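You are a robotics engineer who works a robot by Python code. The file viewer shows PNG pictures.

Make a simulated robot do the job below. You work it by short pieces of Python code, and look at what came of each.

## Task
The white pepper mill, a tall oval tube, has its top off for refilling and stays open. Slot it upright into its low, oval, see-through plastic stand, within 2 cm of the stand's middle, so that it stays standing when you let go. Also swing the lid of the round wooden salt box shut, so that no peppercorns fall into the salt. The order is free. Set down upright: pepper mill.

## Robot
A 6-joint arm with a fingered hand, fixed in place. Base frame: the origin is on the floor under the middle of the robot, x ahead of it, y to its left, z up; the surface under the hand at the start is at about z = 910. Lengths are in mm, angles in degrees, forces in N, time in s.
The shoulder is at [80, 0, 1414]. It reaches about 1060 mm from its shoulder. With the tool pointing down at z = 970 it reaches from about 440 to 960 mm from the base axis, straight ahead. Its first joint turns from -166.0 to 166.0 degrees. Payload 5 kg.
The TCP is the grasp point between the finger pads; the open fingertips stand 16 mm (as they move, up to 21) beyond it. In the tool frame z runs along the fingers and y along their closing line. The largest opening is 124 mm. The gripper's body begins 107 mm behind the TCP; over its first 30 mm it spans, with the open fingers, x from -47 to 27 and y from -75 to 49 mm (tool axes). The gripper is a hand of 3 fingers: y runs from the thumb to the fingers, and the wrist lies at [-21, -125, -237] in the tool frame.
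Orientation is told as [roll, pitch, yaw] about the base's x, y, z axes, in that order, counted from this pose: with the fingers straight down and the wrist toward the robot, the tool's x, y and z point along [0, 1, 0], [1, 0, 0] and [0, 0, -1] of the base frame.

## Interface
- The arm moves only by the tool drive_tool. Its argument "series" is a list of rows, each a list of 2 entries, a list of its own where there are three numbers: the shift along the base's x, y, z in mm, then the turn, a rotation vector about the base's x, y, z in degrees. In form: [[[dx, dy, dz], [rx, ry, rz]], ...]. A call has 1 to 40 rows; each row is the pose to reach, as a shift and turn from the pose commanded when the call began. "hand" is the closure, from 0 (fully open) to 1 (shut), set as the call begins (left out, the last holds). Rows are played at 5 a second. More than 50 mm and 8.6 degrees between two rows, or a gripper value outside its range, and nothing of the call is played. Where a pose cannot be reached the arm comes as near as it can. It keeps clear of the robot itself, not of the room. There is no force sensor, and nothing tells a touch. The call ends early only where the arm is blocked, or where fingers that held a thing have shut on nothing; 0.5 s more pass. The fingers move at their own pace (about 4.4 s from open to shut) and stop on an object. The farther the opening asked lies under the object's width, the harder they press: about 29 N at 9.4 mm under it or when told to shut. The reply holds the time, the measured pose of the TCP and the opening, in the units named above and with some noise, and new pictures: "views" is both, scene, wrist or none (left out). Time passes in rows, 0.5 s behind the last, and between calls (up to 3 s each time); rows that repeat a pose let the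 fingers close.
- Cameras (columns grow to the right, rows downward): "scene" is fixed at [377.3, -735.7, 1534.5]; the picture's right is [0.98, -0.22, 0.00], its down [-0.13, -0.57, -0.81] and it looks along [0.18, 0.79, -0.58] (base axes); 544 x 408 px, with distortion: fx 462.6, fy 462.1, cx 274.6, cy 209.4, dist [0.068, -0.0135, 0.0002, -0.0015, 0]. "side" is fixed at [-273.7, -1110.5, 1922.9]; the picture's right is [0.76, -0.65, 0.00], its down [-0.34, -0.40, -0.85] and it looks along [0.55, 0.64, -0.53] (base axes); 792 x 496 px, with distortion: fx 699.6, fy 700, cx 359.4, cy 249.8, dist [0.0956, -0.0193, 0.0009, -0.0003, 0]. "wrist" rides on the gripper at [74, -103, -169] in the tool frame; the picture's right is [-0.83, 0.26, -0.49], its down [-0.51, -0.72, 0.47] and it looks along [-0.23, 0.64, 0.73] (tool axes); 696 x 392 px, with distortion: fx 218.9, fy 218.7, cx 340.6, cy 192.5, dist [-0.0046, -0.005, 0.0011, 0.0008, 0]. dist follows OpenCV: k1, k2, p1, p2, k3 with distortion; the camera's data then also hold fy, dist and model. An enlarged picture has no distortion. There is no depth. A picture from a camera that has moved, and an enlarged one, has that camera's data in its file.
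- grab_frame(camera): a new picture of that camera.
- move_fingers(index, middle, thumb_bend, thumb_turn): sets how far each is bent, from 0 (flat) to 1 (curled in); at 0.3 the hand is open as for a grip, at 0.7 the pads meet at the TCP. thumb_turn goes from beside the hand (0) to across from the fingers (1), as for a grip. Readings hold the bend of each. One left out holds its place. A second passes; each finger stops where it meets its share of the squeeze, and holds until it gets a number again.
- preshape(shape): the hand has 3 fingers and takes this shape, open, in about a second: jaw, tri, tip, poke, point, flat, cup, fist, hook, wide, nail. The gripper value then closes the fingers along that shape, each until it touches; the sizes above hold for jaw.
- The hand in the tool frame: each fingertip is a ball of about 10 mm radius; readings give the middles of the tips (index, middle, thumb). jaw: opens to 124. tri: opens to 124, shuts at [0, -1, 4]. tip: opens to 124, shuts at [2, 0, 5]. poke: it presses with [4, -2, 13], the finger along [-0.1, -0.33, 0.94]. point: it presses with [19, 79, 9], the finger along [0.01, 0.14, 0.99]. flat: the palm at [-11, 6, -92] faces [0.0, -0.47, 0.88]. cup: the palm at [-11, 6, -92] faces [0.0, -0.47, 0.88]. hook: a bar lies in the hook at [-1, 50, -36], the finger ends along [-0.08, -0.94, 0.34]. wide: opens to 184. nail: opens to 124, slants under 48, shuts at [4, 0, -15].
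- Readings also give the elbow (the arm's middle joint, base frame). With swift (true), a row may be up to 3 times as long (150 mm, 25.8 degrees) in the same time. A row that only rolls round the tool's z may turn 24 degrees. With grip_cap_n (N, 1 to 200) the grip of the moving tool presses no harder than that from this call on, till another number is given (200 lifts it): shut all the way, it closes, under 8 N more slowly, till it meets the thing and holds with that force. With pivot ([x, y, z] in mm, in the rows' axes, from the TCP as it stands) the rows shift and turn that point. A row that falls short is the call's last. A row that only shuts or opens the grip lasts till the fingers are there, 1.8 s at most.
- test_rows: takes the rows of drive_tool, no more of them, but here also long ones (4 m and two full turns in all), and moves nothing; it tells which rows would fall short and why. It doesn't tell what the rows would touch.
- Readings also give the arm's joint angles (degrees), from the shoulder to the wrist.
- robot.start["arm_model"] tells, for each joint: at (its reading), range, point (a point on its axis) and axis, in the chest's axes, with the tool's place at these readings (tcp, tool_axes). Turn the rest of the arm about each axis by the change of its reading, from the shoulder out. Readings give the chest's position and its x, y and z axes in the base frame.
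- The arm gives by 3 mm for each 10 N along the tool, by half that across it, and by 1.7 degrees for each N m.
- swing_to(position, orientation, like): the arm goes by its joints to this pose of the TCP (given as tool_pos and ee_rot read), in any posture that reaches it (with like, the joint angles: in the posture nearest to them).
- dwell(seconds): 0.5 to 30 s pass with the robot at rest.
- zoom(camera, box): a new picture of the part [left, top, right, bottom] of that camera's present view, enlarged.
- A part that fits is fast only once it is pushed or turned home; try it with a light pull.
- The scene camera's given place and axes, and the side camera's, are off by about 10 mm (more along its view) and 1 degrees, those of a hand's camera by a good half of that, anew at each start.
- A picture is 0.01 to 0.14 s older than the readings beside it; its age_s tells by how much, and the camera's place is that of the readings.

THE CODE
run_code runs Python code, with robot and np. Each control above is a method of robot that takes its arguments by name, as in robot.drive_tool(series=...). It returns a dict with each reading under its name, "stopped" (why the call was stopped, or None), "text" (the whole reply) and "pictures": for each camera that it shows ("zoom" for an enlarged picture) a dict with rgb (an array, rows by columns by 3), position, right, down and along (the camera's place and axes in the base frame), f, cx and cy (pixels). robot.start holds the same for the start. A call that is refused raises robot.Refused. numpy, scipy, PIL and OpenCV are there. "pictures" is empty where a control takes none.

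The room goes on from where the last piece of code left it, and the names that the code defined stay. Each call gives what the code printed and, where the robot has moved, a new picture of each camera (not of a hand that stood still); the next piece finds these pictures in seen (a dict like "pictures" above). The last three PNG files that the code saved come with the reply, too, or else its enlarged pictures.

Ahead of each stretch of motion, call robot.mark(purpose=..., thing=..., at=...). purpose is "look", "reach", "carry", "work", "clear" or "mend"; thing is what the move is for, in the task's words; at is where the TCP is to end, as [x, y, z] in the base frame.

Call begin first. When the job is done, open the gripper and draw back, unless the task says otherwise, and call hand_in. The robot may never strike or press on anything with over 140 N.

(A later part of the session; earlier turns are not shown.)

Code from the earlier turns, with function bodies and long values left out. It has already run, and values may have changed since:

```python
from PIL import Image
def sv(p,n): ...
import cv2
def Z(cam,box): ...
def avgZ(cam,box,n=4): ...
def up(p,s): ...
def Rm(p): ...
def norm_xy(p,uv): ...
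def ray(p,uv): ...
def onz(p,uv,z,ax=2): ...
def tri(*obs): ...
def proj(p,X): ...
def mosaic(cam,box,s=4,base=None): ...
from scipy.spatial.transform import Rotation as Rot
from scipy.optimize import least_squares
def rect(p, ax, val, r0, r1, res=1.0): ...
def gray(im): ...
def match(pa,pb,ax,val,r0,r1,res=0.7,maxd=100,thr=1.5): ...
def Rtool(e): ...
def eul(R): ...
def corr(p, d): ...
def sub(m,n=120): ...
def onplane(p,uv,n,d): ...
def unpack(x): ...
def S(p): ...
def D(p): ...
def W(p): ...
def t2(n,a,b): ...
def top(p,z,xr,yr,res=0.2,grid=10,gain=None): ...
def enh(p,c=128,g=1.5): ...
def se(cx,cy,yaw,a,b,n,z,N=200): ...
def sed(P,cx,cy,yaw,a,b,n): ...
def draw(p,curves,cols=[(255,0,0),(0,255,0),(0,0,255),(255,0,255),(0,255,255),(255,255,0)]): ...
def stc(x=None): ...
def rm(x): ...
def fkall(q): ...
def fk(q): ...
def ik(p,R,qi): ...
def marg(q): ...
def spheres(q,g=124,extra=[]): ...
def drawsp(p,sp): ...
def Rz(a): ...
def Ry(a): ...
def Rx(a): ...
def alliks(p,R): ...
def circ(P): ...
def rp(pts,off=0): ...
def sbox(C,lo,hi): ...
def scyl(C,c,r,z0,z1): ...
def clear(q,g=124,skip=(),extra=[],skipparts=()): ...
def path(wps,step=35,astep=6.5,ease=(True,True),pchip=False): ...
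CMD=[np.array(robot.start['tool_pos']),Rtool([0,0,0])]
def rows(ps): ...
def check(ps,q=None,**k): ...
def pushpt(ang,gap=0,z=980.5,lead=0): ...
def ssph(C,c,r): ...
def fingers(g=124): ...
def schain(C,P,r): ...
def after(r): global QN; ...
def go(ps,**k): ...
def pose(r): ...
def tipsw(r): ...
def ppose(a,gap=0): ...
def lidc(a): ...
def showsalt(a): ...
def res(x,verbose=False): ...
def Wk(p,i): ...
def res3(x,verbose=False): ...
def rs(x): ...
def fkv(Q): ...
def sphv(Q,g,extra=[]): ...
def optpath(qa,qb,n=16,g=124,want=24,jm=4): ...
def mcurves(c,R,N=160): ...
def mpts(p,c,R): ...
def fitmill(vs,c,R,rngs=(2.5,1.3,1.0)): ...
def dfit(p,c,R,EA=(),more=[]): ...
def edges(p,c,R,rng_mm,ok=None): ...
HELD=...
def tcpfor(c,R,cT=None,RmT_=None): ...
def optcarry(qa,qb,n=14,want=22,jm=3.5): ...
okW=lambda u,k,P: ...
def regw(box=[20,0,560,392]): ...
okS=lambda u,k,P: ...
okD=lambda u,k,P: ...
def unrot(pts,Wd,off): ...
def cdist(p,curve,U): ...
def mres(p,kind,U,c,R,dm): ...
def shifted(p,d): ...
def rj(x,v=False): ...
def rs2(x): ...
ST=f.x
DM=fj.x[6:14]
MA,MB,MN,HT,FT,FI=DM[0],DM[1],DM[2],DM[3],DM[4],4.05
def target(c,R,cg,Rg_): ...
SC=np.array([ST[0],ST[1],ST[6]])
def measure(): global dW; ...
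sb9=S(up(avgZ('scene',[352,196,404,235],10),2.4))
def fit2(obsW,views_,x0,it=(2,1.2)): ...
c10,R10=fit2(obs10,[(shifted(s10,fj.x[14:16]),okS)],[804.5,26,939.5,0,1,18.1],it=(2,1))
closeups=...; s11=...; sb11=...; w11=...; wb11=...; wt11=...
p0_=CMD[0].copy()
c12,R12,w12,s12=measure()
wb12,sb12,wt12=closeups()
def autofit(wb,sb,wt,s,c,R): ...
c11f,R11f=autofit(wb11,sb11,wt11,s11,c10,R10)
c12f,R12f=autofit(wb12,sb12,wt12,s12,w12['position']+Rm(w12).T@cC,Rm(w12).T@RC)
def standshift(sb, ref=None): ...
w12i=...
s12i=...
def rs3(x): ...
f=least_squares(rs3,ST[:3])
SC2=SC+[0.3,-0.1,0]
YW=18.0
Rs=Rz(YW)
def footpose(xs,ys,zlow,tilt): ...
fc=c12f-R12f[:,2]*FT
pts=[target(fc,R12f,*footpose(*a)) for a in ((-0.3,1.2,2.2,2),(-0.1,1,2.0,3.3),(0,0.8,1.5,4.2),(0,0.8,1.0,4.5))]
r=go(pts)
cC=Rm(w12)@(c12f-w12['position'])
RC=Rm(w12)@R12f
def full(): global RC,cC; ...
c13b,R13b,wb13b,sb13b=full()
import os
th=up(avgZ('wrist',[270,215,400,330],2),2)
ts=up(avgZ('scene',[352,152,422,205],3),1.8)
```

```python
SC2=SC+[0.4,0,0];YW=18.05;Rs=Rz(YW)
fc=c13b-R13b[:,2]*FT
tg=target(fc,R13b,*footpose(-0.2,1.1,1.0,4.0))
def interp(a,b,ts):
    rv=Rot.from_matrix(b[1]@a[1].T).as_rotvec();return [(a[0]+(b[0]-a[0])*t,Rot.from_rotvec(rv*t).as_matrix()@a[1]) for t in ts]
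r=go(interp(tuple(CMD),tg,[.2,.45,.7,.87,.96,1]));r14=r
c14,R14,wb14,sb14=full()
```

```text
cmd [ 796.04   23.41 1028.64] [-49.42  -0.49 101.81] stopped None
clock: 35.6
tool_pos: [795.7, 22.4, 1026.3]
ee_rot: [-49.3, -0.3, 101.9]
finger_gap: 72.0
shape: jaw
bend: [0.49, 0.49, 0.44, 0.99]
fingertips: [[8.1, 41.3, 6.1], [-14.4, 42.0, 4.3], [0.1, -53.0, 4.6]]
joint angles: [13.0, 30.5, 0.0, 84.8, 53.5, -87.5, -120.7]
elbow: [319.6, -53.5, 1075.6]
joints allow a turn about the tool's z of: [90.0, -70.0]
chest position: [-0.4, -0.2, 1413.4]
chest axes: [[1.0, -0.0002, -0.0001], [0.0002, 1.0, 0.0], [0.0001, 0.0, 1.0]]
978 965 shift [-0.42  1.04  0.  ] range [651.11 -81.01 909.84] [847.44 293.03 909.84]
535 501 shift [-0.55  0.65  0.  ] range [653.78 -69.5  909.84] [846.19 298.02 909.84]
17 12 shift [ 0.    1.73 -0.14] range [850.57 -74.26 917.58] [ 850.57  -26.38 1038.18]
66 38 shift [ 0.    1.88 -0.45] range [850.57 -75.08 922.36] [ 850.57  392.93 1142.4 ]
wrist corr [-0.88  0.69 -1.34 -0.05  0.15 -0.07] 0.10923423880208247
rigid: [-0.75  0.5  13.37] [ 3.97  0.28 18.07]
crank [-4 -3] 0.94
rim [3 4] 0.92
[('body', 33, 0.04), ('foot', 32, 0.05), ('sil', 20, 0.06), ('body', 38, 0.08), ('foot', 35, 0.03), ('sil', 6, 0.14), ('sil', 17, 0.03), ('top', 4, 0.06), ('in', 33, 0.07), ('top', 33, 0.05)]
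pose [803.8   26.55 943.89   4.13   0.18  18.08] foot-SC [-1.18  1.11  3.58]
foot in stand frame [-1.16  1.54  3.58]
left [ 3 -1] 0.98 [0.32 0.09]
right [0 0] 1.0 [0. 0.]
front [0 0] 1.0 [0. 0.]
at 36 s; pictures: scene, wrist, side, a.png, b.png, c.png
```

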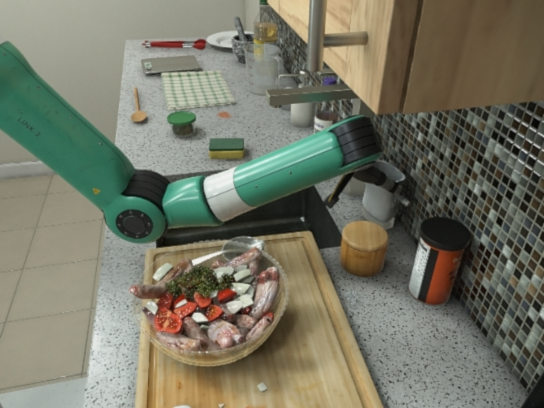

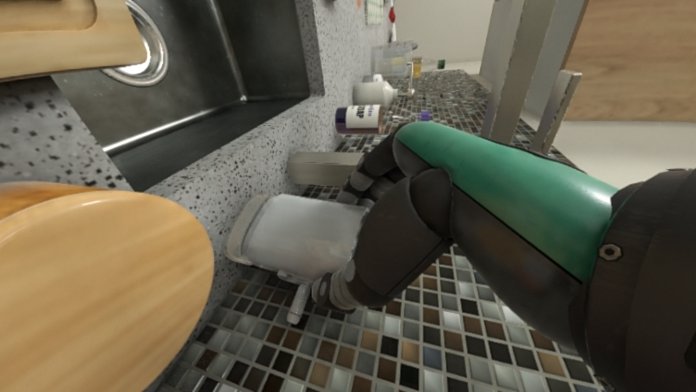

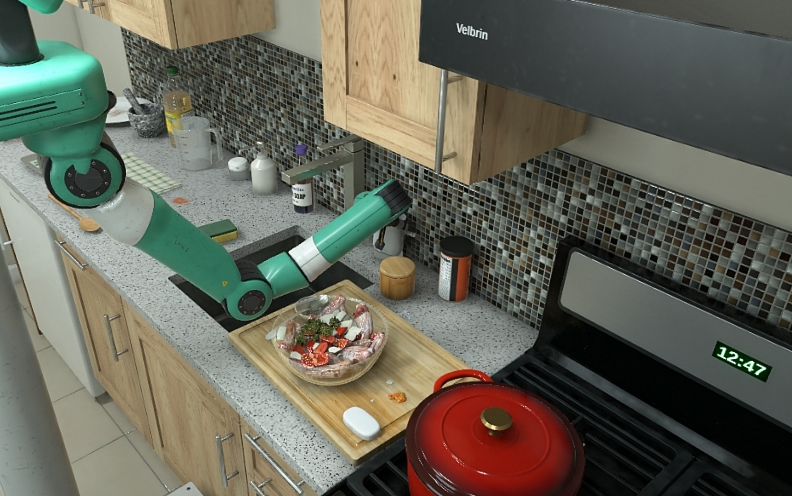

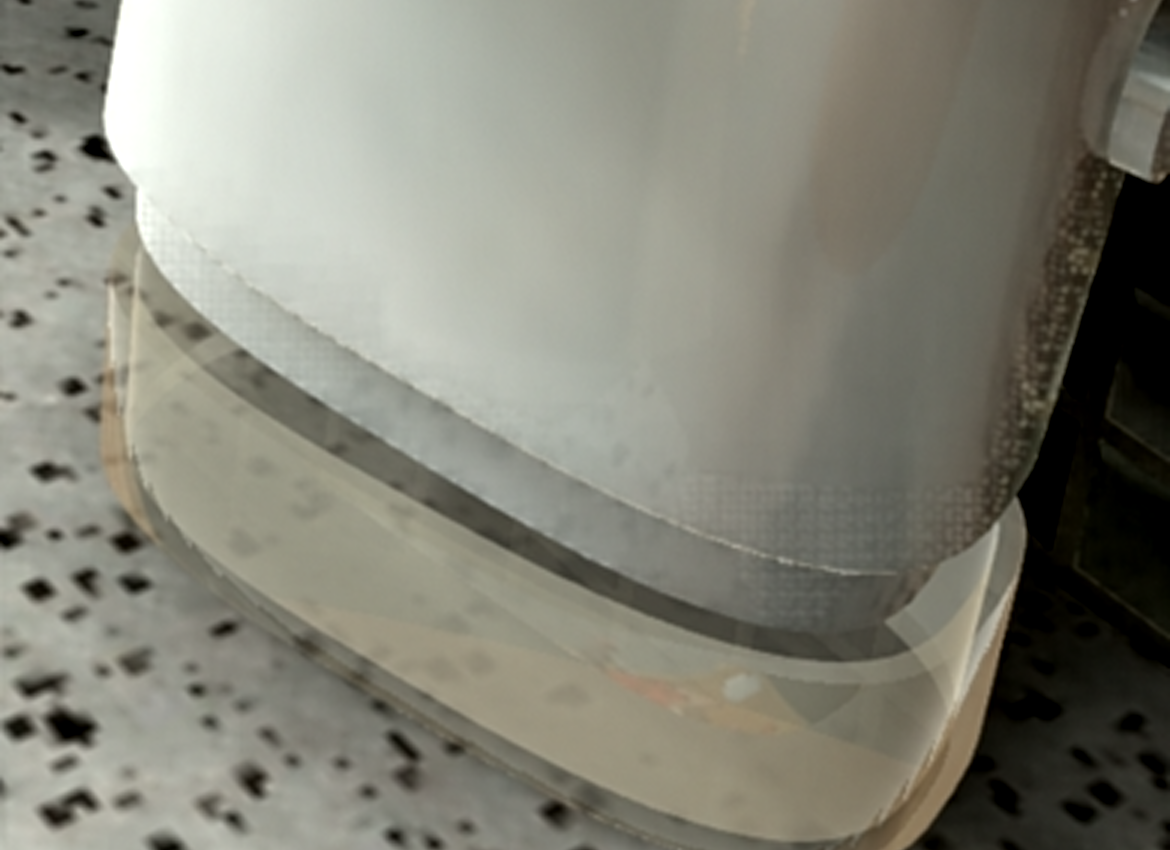

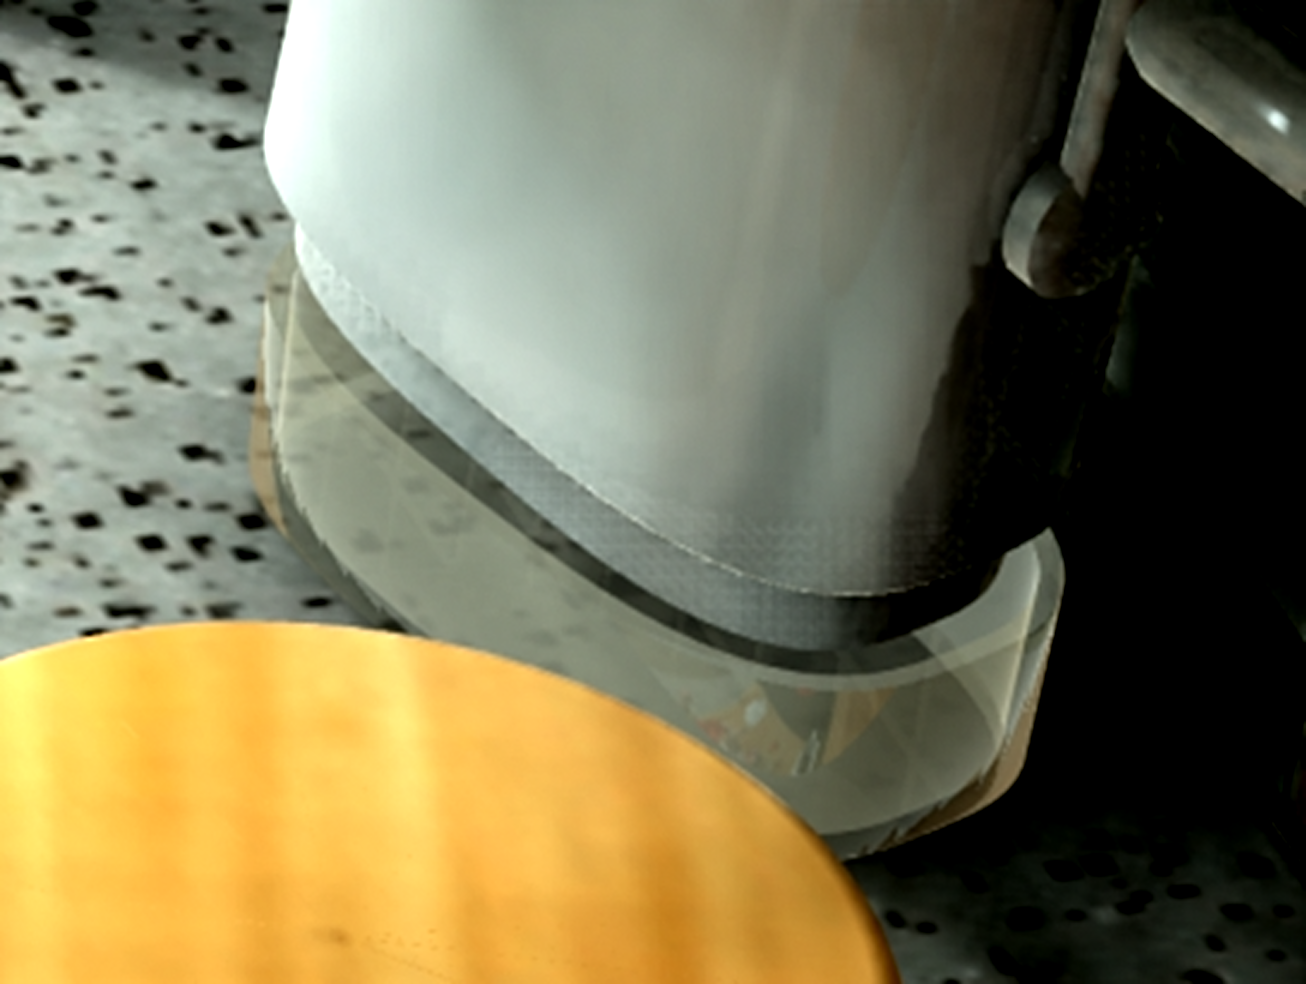

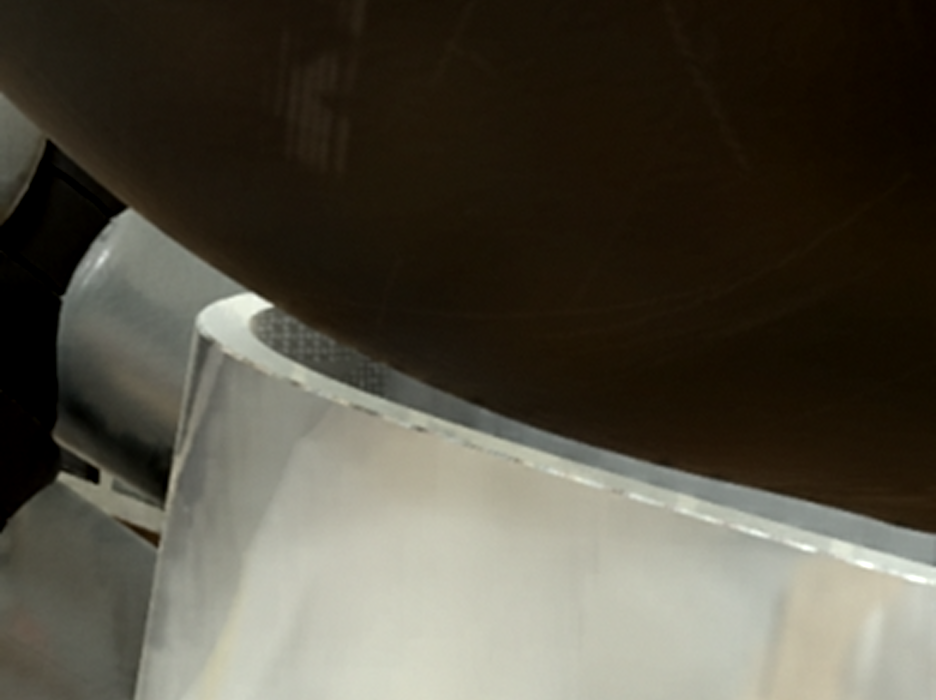

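```python
fc=c14-R14[:,2]*FT
seq=[(-0.4,1.3,0.2),(0.1,1.0,-0.8),(0.15,0.3,-1.8),(0.15,-0.4,-2.8),(0.15,-0.8,-3.8),(0.15,-0.8,-5.2),(0.15,-0.8,-6.8)]
pts=[(CMD[0]+footpose(*a,4.13)[0]-fc,CMD[1]) for a in seq]
fin=target(fc,R14,*footpose(0,0,-FT,0))
robot.mark(purpose='carry',thing='pepper mill',at=[float(v) for v in fin[0]])
r=go(pts);r15=r
c15,R15,wb15,sb15=full()
```

```text
cmd [ 798.     21.59 1020.92] [-49.42  -0.49 101.81] stopped None
clock: 37.3
tool_pos: [797.2, 21.1, 1020.1]
ee_rot: [-49.4, -0.1, 102.0]
finger_gap: 72.0
shape: jaw
bend: [0.49, 0.49, 0.44, 0.99]
fingertips: [[8.1, 41.3, 6.1], [-14.4, 42.0, 4.3], [0.1, -53.0, 4.6]]
joint angles: [13.1, 30.5, 0.0, 83.7, 53.7, -86.9, -121.6]
elbow: [319.4, -57.8, 1074.3]
joints allow a turn about the tool's z of: [90.0, -70.0]
chest position: [-0.5, -0.2, 1413.4]
chest axes: [[1.0, -0.0002, 0.0], [0.0002, 1.0, 0.0], [0.0, 0.0, 1.0]]
973 949 shift [-0.77 -0.49  0.  ] range [651.11 -63.01 909.84] [847.12 287.88 909.84]
528 509 shift [-0.99 -1.18  0.  ] range [653.78 -62.94 909.84] [839.78 297.58 909.84]
20 17 shift [ 0.    1.02 -0.3 ] range [850.57 -82.47 917.58] [ 850.57  -31.73 1035.09]
72 51 shift [ 0.    1.13 -0.35] range [850.57 -82.11 917.6 ] [ 850.57  380.25 1142.4 ]
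wrist corr [ 0.23  0.73 -0.65 -0.02  0.04  0.13] 0.11399732972802212
rigid: [ 1.04 -1.23  7.12] [ 4.15  0.19 18.1 ]
crank [-5 -3] 0.94
rim [3 4] 0.89
[('body', 35, 0.05), ('foot', 31, 0.07), ('sil', 20, 0.07), ('body', 38, 0.07), ('foot', 32, 0.05), ('sil', 8, 0.02), ('sil', 17, 0.01), ('top', 5, 0.12), ('in', 33, 0.11), ('top', 31, 0.05)]
pose [805.65  24.88 937.57   4.17   0.24  18.09] foot-SC [ 0.66 -0.56 -2.75]
foot in stand frame [ 0.07 -0.61 -2.75]
left [16  7] 0.9 [ 1.01 -1.33]
right [14 11] 1.0 [ 0.53 -1.74]
front [14 11] 0.99 [ 0.54 -1.71]
at 37 s; pictures: scene, wrist, side, a.png, b.png, c.png
```

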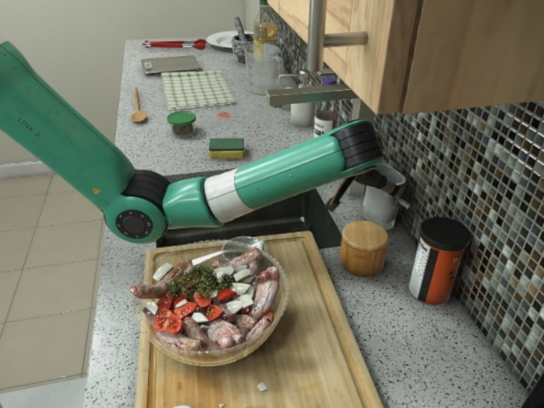

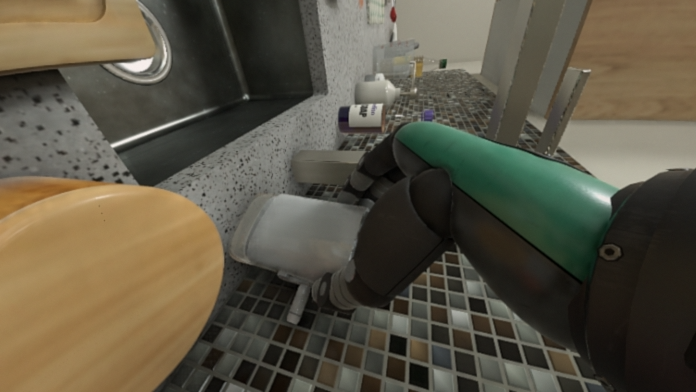

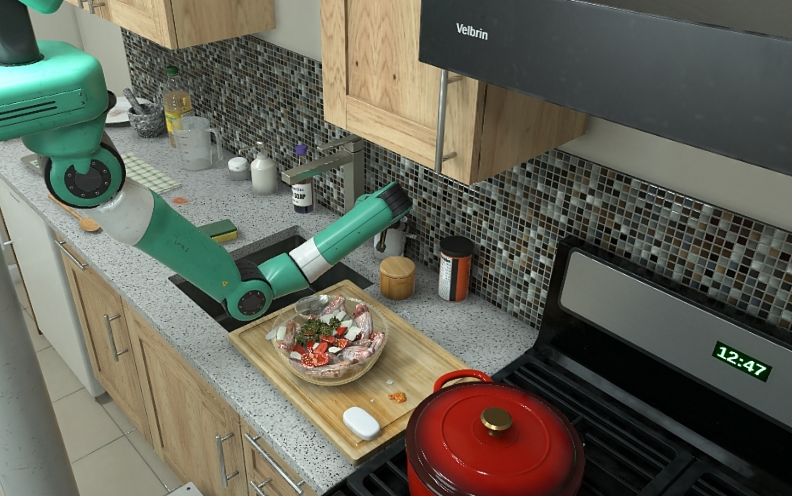

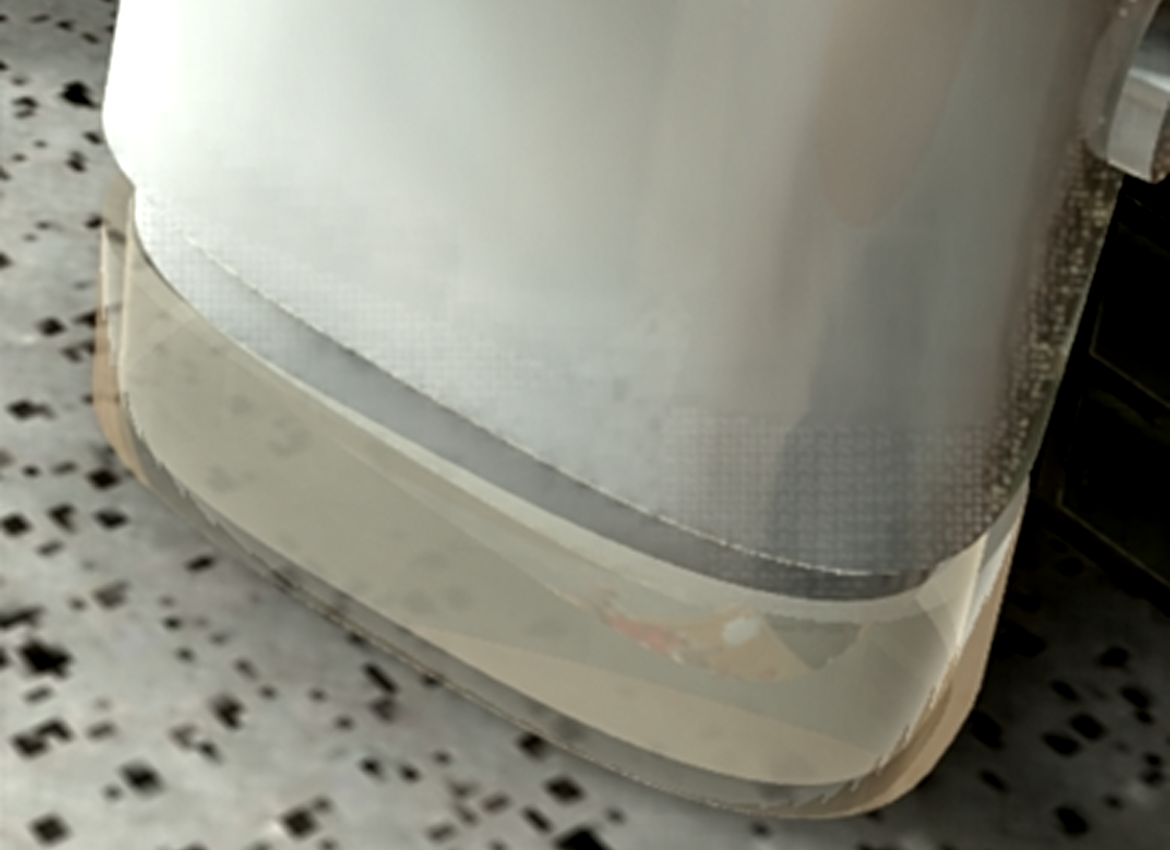

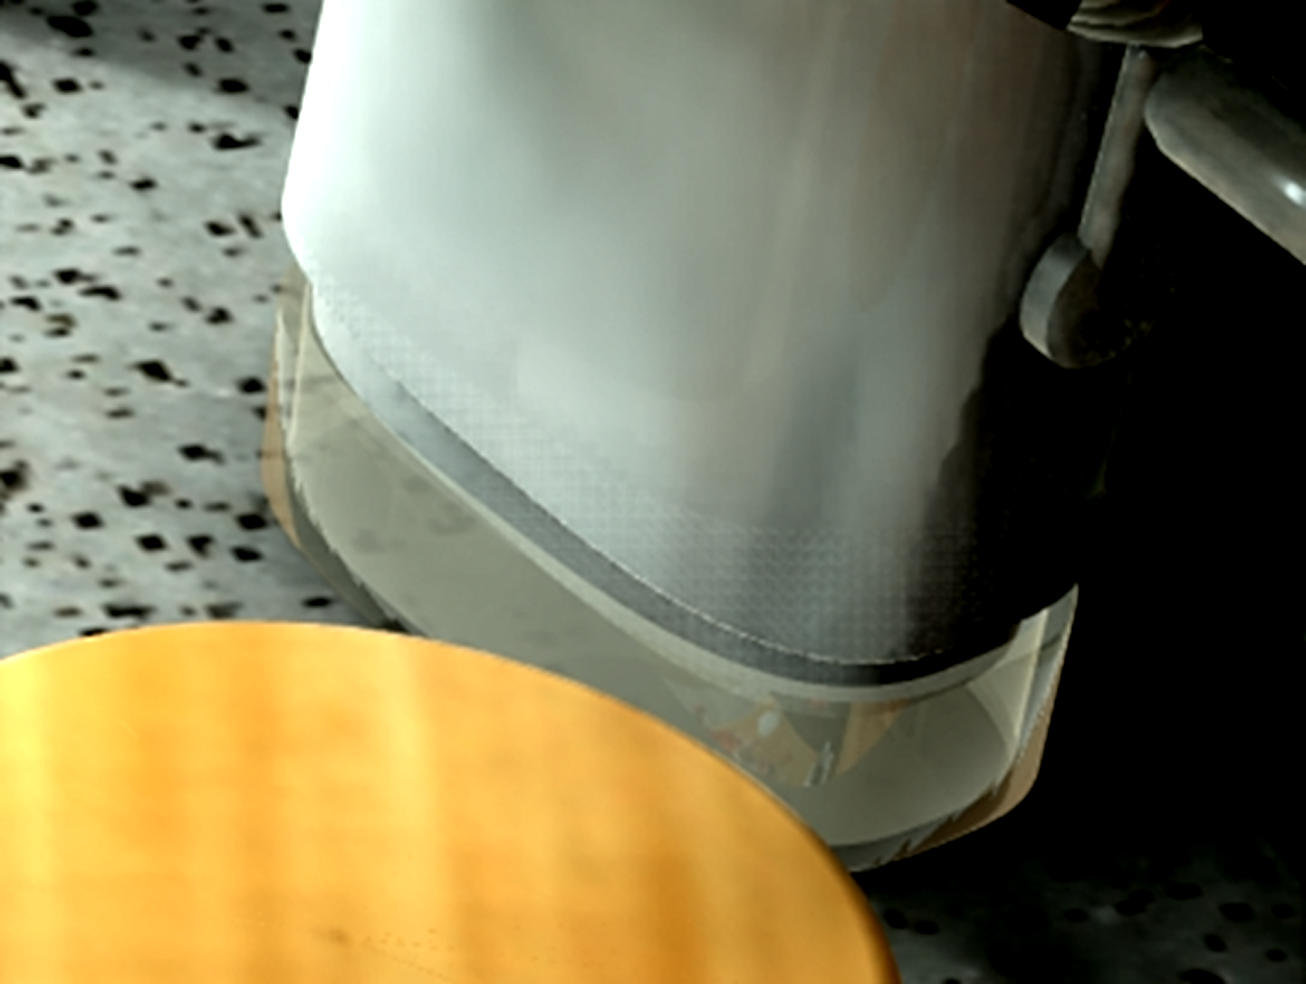

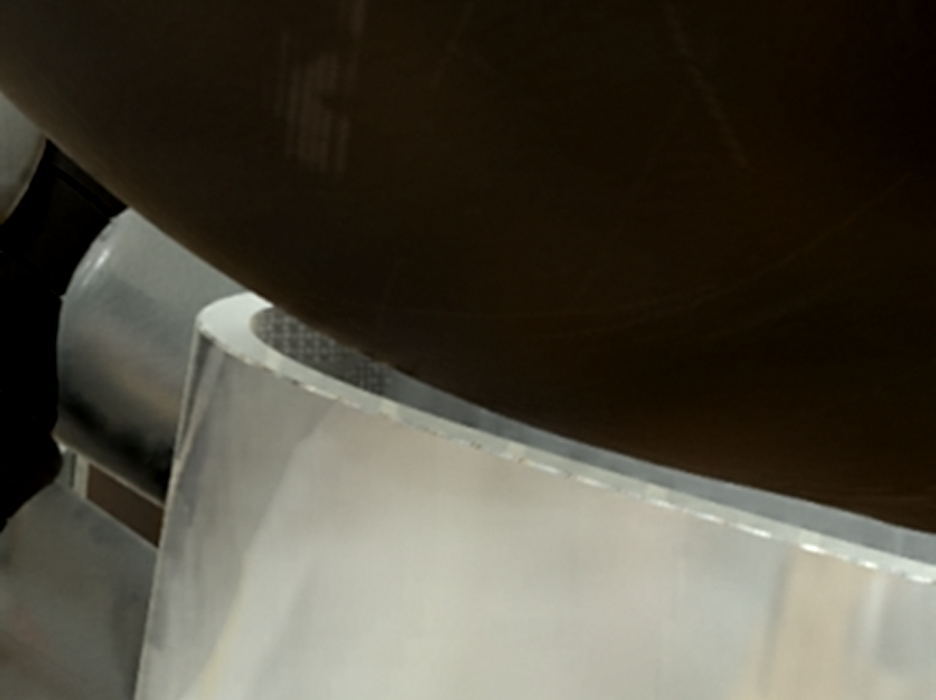

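```python
fc=c15-R15[:,2]*FT
seq=[(0.2,-1.3,-5.3,4.15),(0.3,-1.9,-5.3,4.1),(0.3,-2.0,-5.4,3.6),(0.3,-2.0,-5.5,2.9),(0.3,-2.0,-5.7,2.3),(0.3,-2.0,-5.9,2.0)]
r=go([target(fc,R15,*footpose(*a)) for a in seq]);r16=r
c16,R16,wb16,sb16=full()
```

```text
cmd [ 797.18   23.57 1019.  ] [-49.9    1.64 101.77] stopped None
clock: 38.7
tool_pos: [796.6, 22.2, 1020.9]
ee_rot: [-50.1, 1.1, 101.9]
finger_gap: 72.0
shape: jaw
bend: [0.49, 0.49, 0.44, 1.0]
fingertips: [[6.9, 41.8, 5.3], [-14.4, 42.0, 4.3], [-1.3, -52.1, 4.2]]
joint angles: [12.8, 29.8, 0.0, 85.1, 52.7, -86.5, -122.1]
elbow: [315.7, -51.2, 1073.6]
joints allow a turn about the tool's z of: [90.0, -70.0]
chest position: [-0.7, -0.2, 1413.4]
chest axes: [[1.0, -0.0002, 0.0002], [0.0002, 1.0, 0.0], [-0.0002, 0.0, 1.0]]
996 979 shift [0.41 0.76 0.  ] range [651.11 -64.24 909.84] [847.12 292.02 909.84]
524 506 shift [0.4  0.84 0.  ] range [653.78 -59.09 909.84] [847.38 297.58 909.84]
17 12 shift [0.   0.34 0.99] range [850.57 -81.24 925.13] [ 850.57  -34.45 1038.18]
63 44 shift [0.   0.06 0.83] range [850.57 -80.18 922.36] [ 850.57  391.11 1142.4 ]
wrist corr [-1.13  0.16  0.07  0.04  0.11  0.01] 0.11017425934539915
rigid: [ 1.35 -1.32  6.9 ] [ 2.83 -0.48 18.01]
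crank [ 0 -4] 0.95
rim [11  8] 0.56
[('body', 35, 0.06), ('foot', 28, 0.06), ('sil', 20, 0.05), ('body', 38, 0.08), ('foot', 31, 0.13), ('sil', 8, 0.05), ('sil', 18, 0.03), ('top', 3, 0.07), ('in', 36, 0.11), ('top', 33, 0.04)]
pose [805.41  24.97 938.15   3.18   0.12  18.14] foot-SC [ 0.49 -0.62 -2.18]
foot in stand frame [-0.1  -0.62 -2.18]
left [15  7] 0.89 [ 0.92 -1.31]
right [13 13] 1.0 [ 0.32 -1.99]
front [13 12] 0.99 [ 0.39 -1.82]
at 39 s; pictures: scene, wrist, side, a.png, b.png, c.png
```

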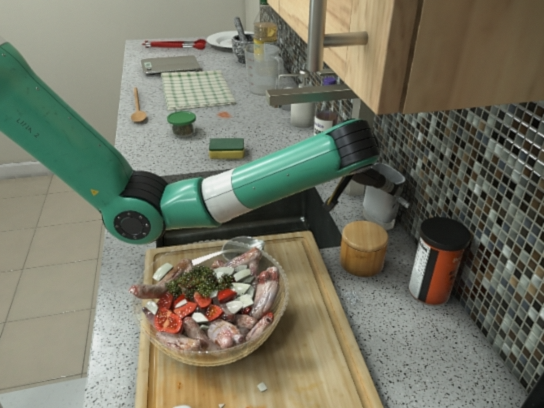

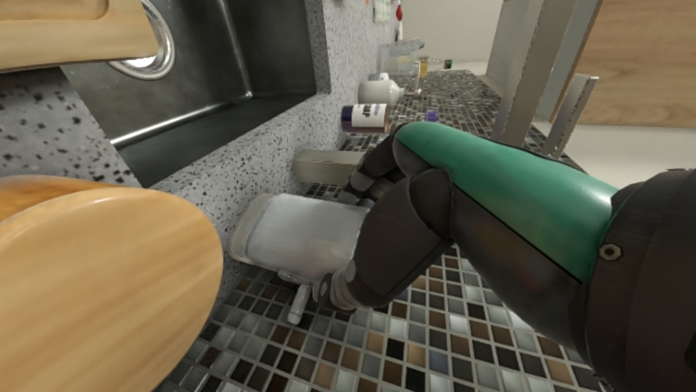

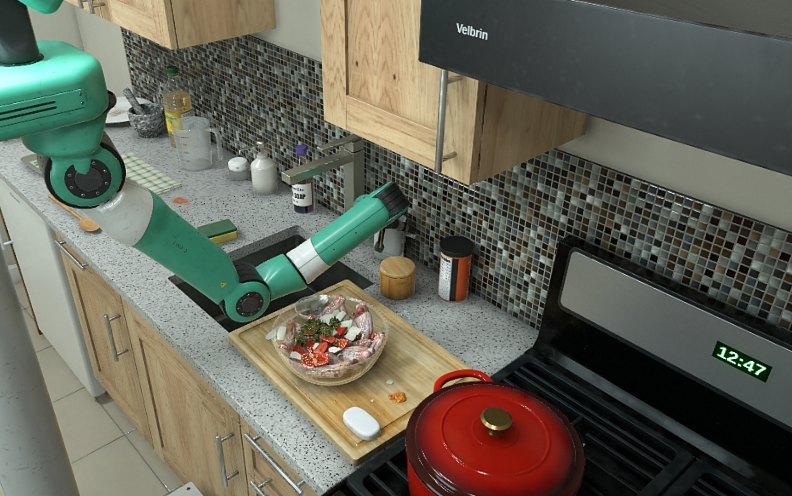

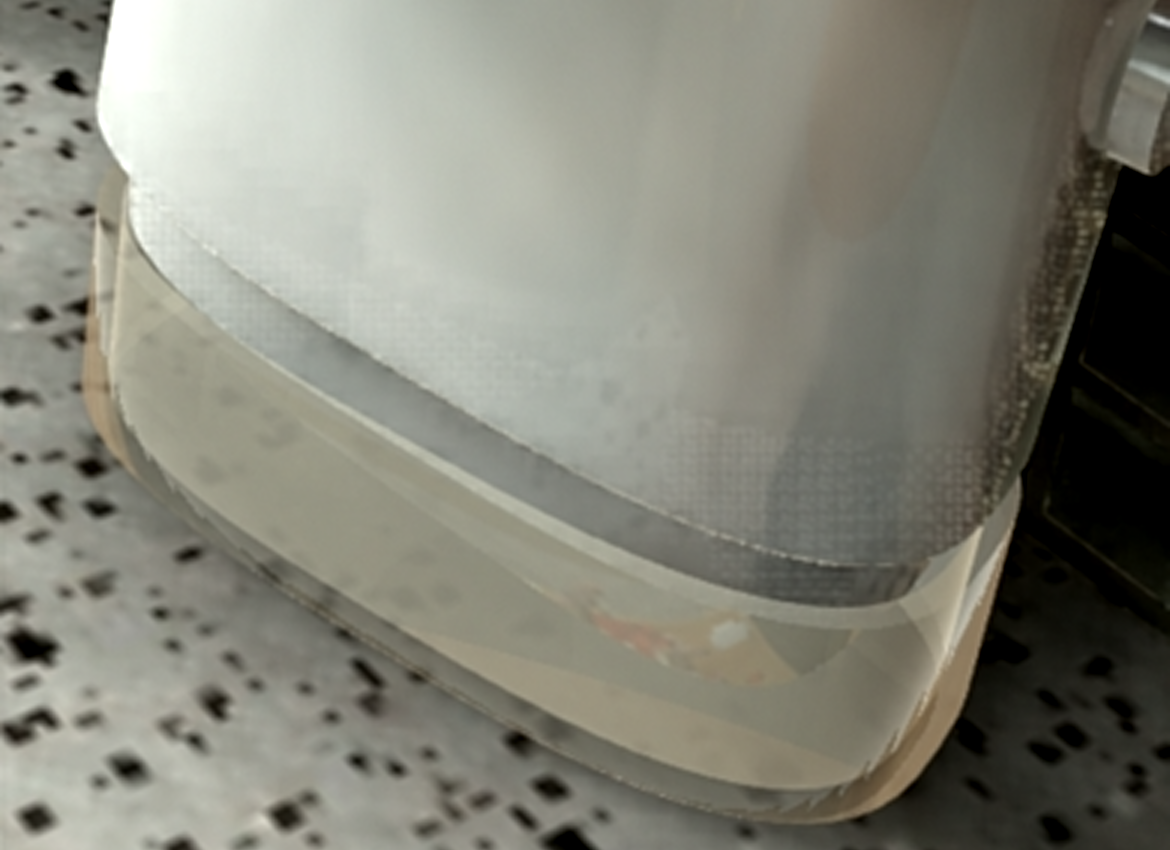

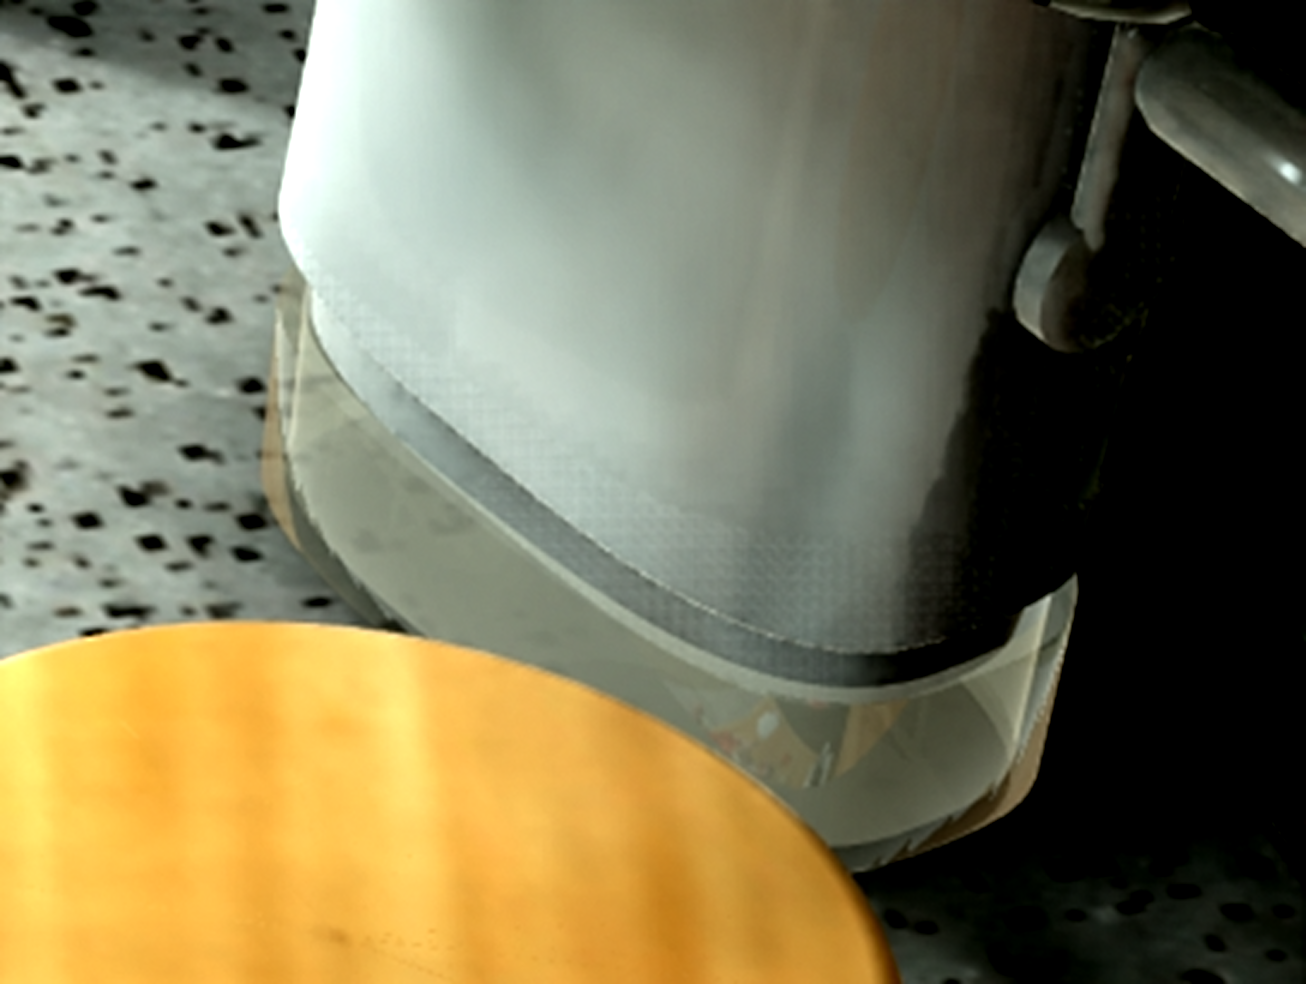

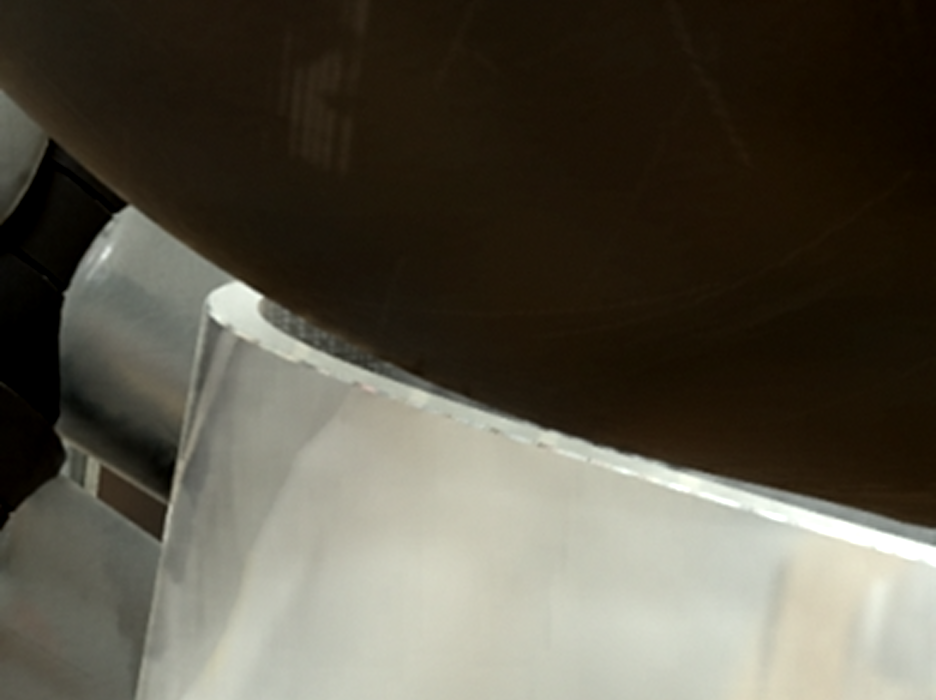

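```python
CMD14=tg;fc14=c14-R14[:,2]*FT
def tfoot(*a):
    f_,R_=footpose(*a);dR=R_@R14.T;return f_+dR@(CMD14[0]-fc14),dR@CMD14[1]
print(CMD14[0])
seq=[(0.1,-1.6,-5.2,3.2),(0,-1.2,-4.2,4.3),(0,-1.5,-3.8,4.6),(0,-2.3,-3.8,4.6),(0,-3.1,-3.8,4.6),(0,-3.7,-3.8,4.6),(0,-4.0,-3.8,4.6)]
robot.mark(purpose='mend',thing='pepper mill',at=[float(v) for v in tfoot(*seq[-1])[0]])
r=go([tfoot(*a) for a in seq]);r17=r
c17,R17,wb17,sb17=full()
```

```text
[ 796.04   23.41 1028.64]
cmd [ 798.8    17.67 1024.18] [-49.56  -0.97 101.78] stopped None
clock: 40.2
tool_pos: [799.6, 17.6, 1023.9]
ee_rot: [-49.7, -0.9, 101.9]
finger_gap: 72.0
shape: jaw
bend: [0.49, 0.49, 0.44, 1.0]
fingertips: [[7.5, 42.1, 4.9], [-14.4, 42.0, 4.3], [-1.3, -52.1, 4.2]]
joint angles: [13.6, 30.8, 0.0, 83.4, 54.5, -86.9, -121.7]
elbow: [319.3, -59.6, 1076.3]
joints allow a turn about the tool's z of: [90.0, -70.0]
chest position: [-0.4, -0.2, 1413.4]
chest axes: [[1.0, -0.0002, -0.0001], [0.0002, 1.0, 0.0], [0.0001, 0.0, 1.0]]
957 941 shift [-0.37 -0.31  0.  ] range [651.11 -63.01 909.84] [844.78 287.88 909.84]
529 512 shift [-0.46 -1.15  0.  ] range [653.78 -62.94 909.84] [847.38 297.58 909.84]
18 16 shift [ 0.    0.83 -0.48] range [850.57 -85.3  917.58] [ 850.57  -41.27 1038.18]
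77 54 shift [ 0.    0.71 -0.57] range [850.57 -82.11 917.6 ] [ 850.57  375.64 1158.61]
wrist corr [-0.44  0.55 -1.17  0.04  0.19 -0.04] 0.10961191789087366
rigid: [ 1.91 -3.89 10.07] [ 5.15  0.43 18.12]
crank [0 1] 0.93
rim [3 4] 0.94
[('body', 35, 0.06), ('foot', 31, 0.05), ('sil', 20, 0.05), ('body', 38, 0.08), ('foot', 30, 0.05), ('sil', 8, 0.04), ('sil', 17, 0.02), ('top', 5, 0.07), ('in', 31, 0.1), ('top', 29, 0.05)]
pose [807.69  21.72 939.82   4.47  -0.21  18.37] foot-SC [ 2.75 -3.65 -0.49]
foot in stand frame [ 1.11 -4.2  -0.49]
left [40 20] 0.73 [ 2.38 -3.68]
right [40 38] 0.87 [ 1.1  -5.83]
front [40 34] 0.96 [ 1.38 -5.21]
at 40 s; pictures: scene, wrist, side, a.png, b.png, c.png
```

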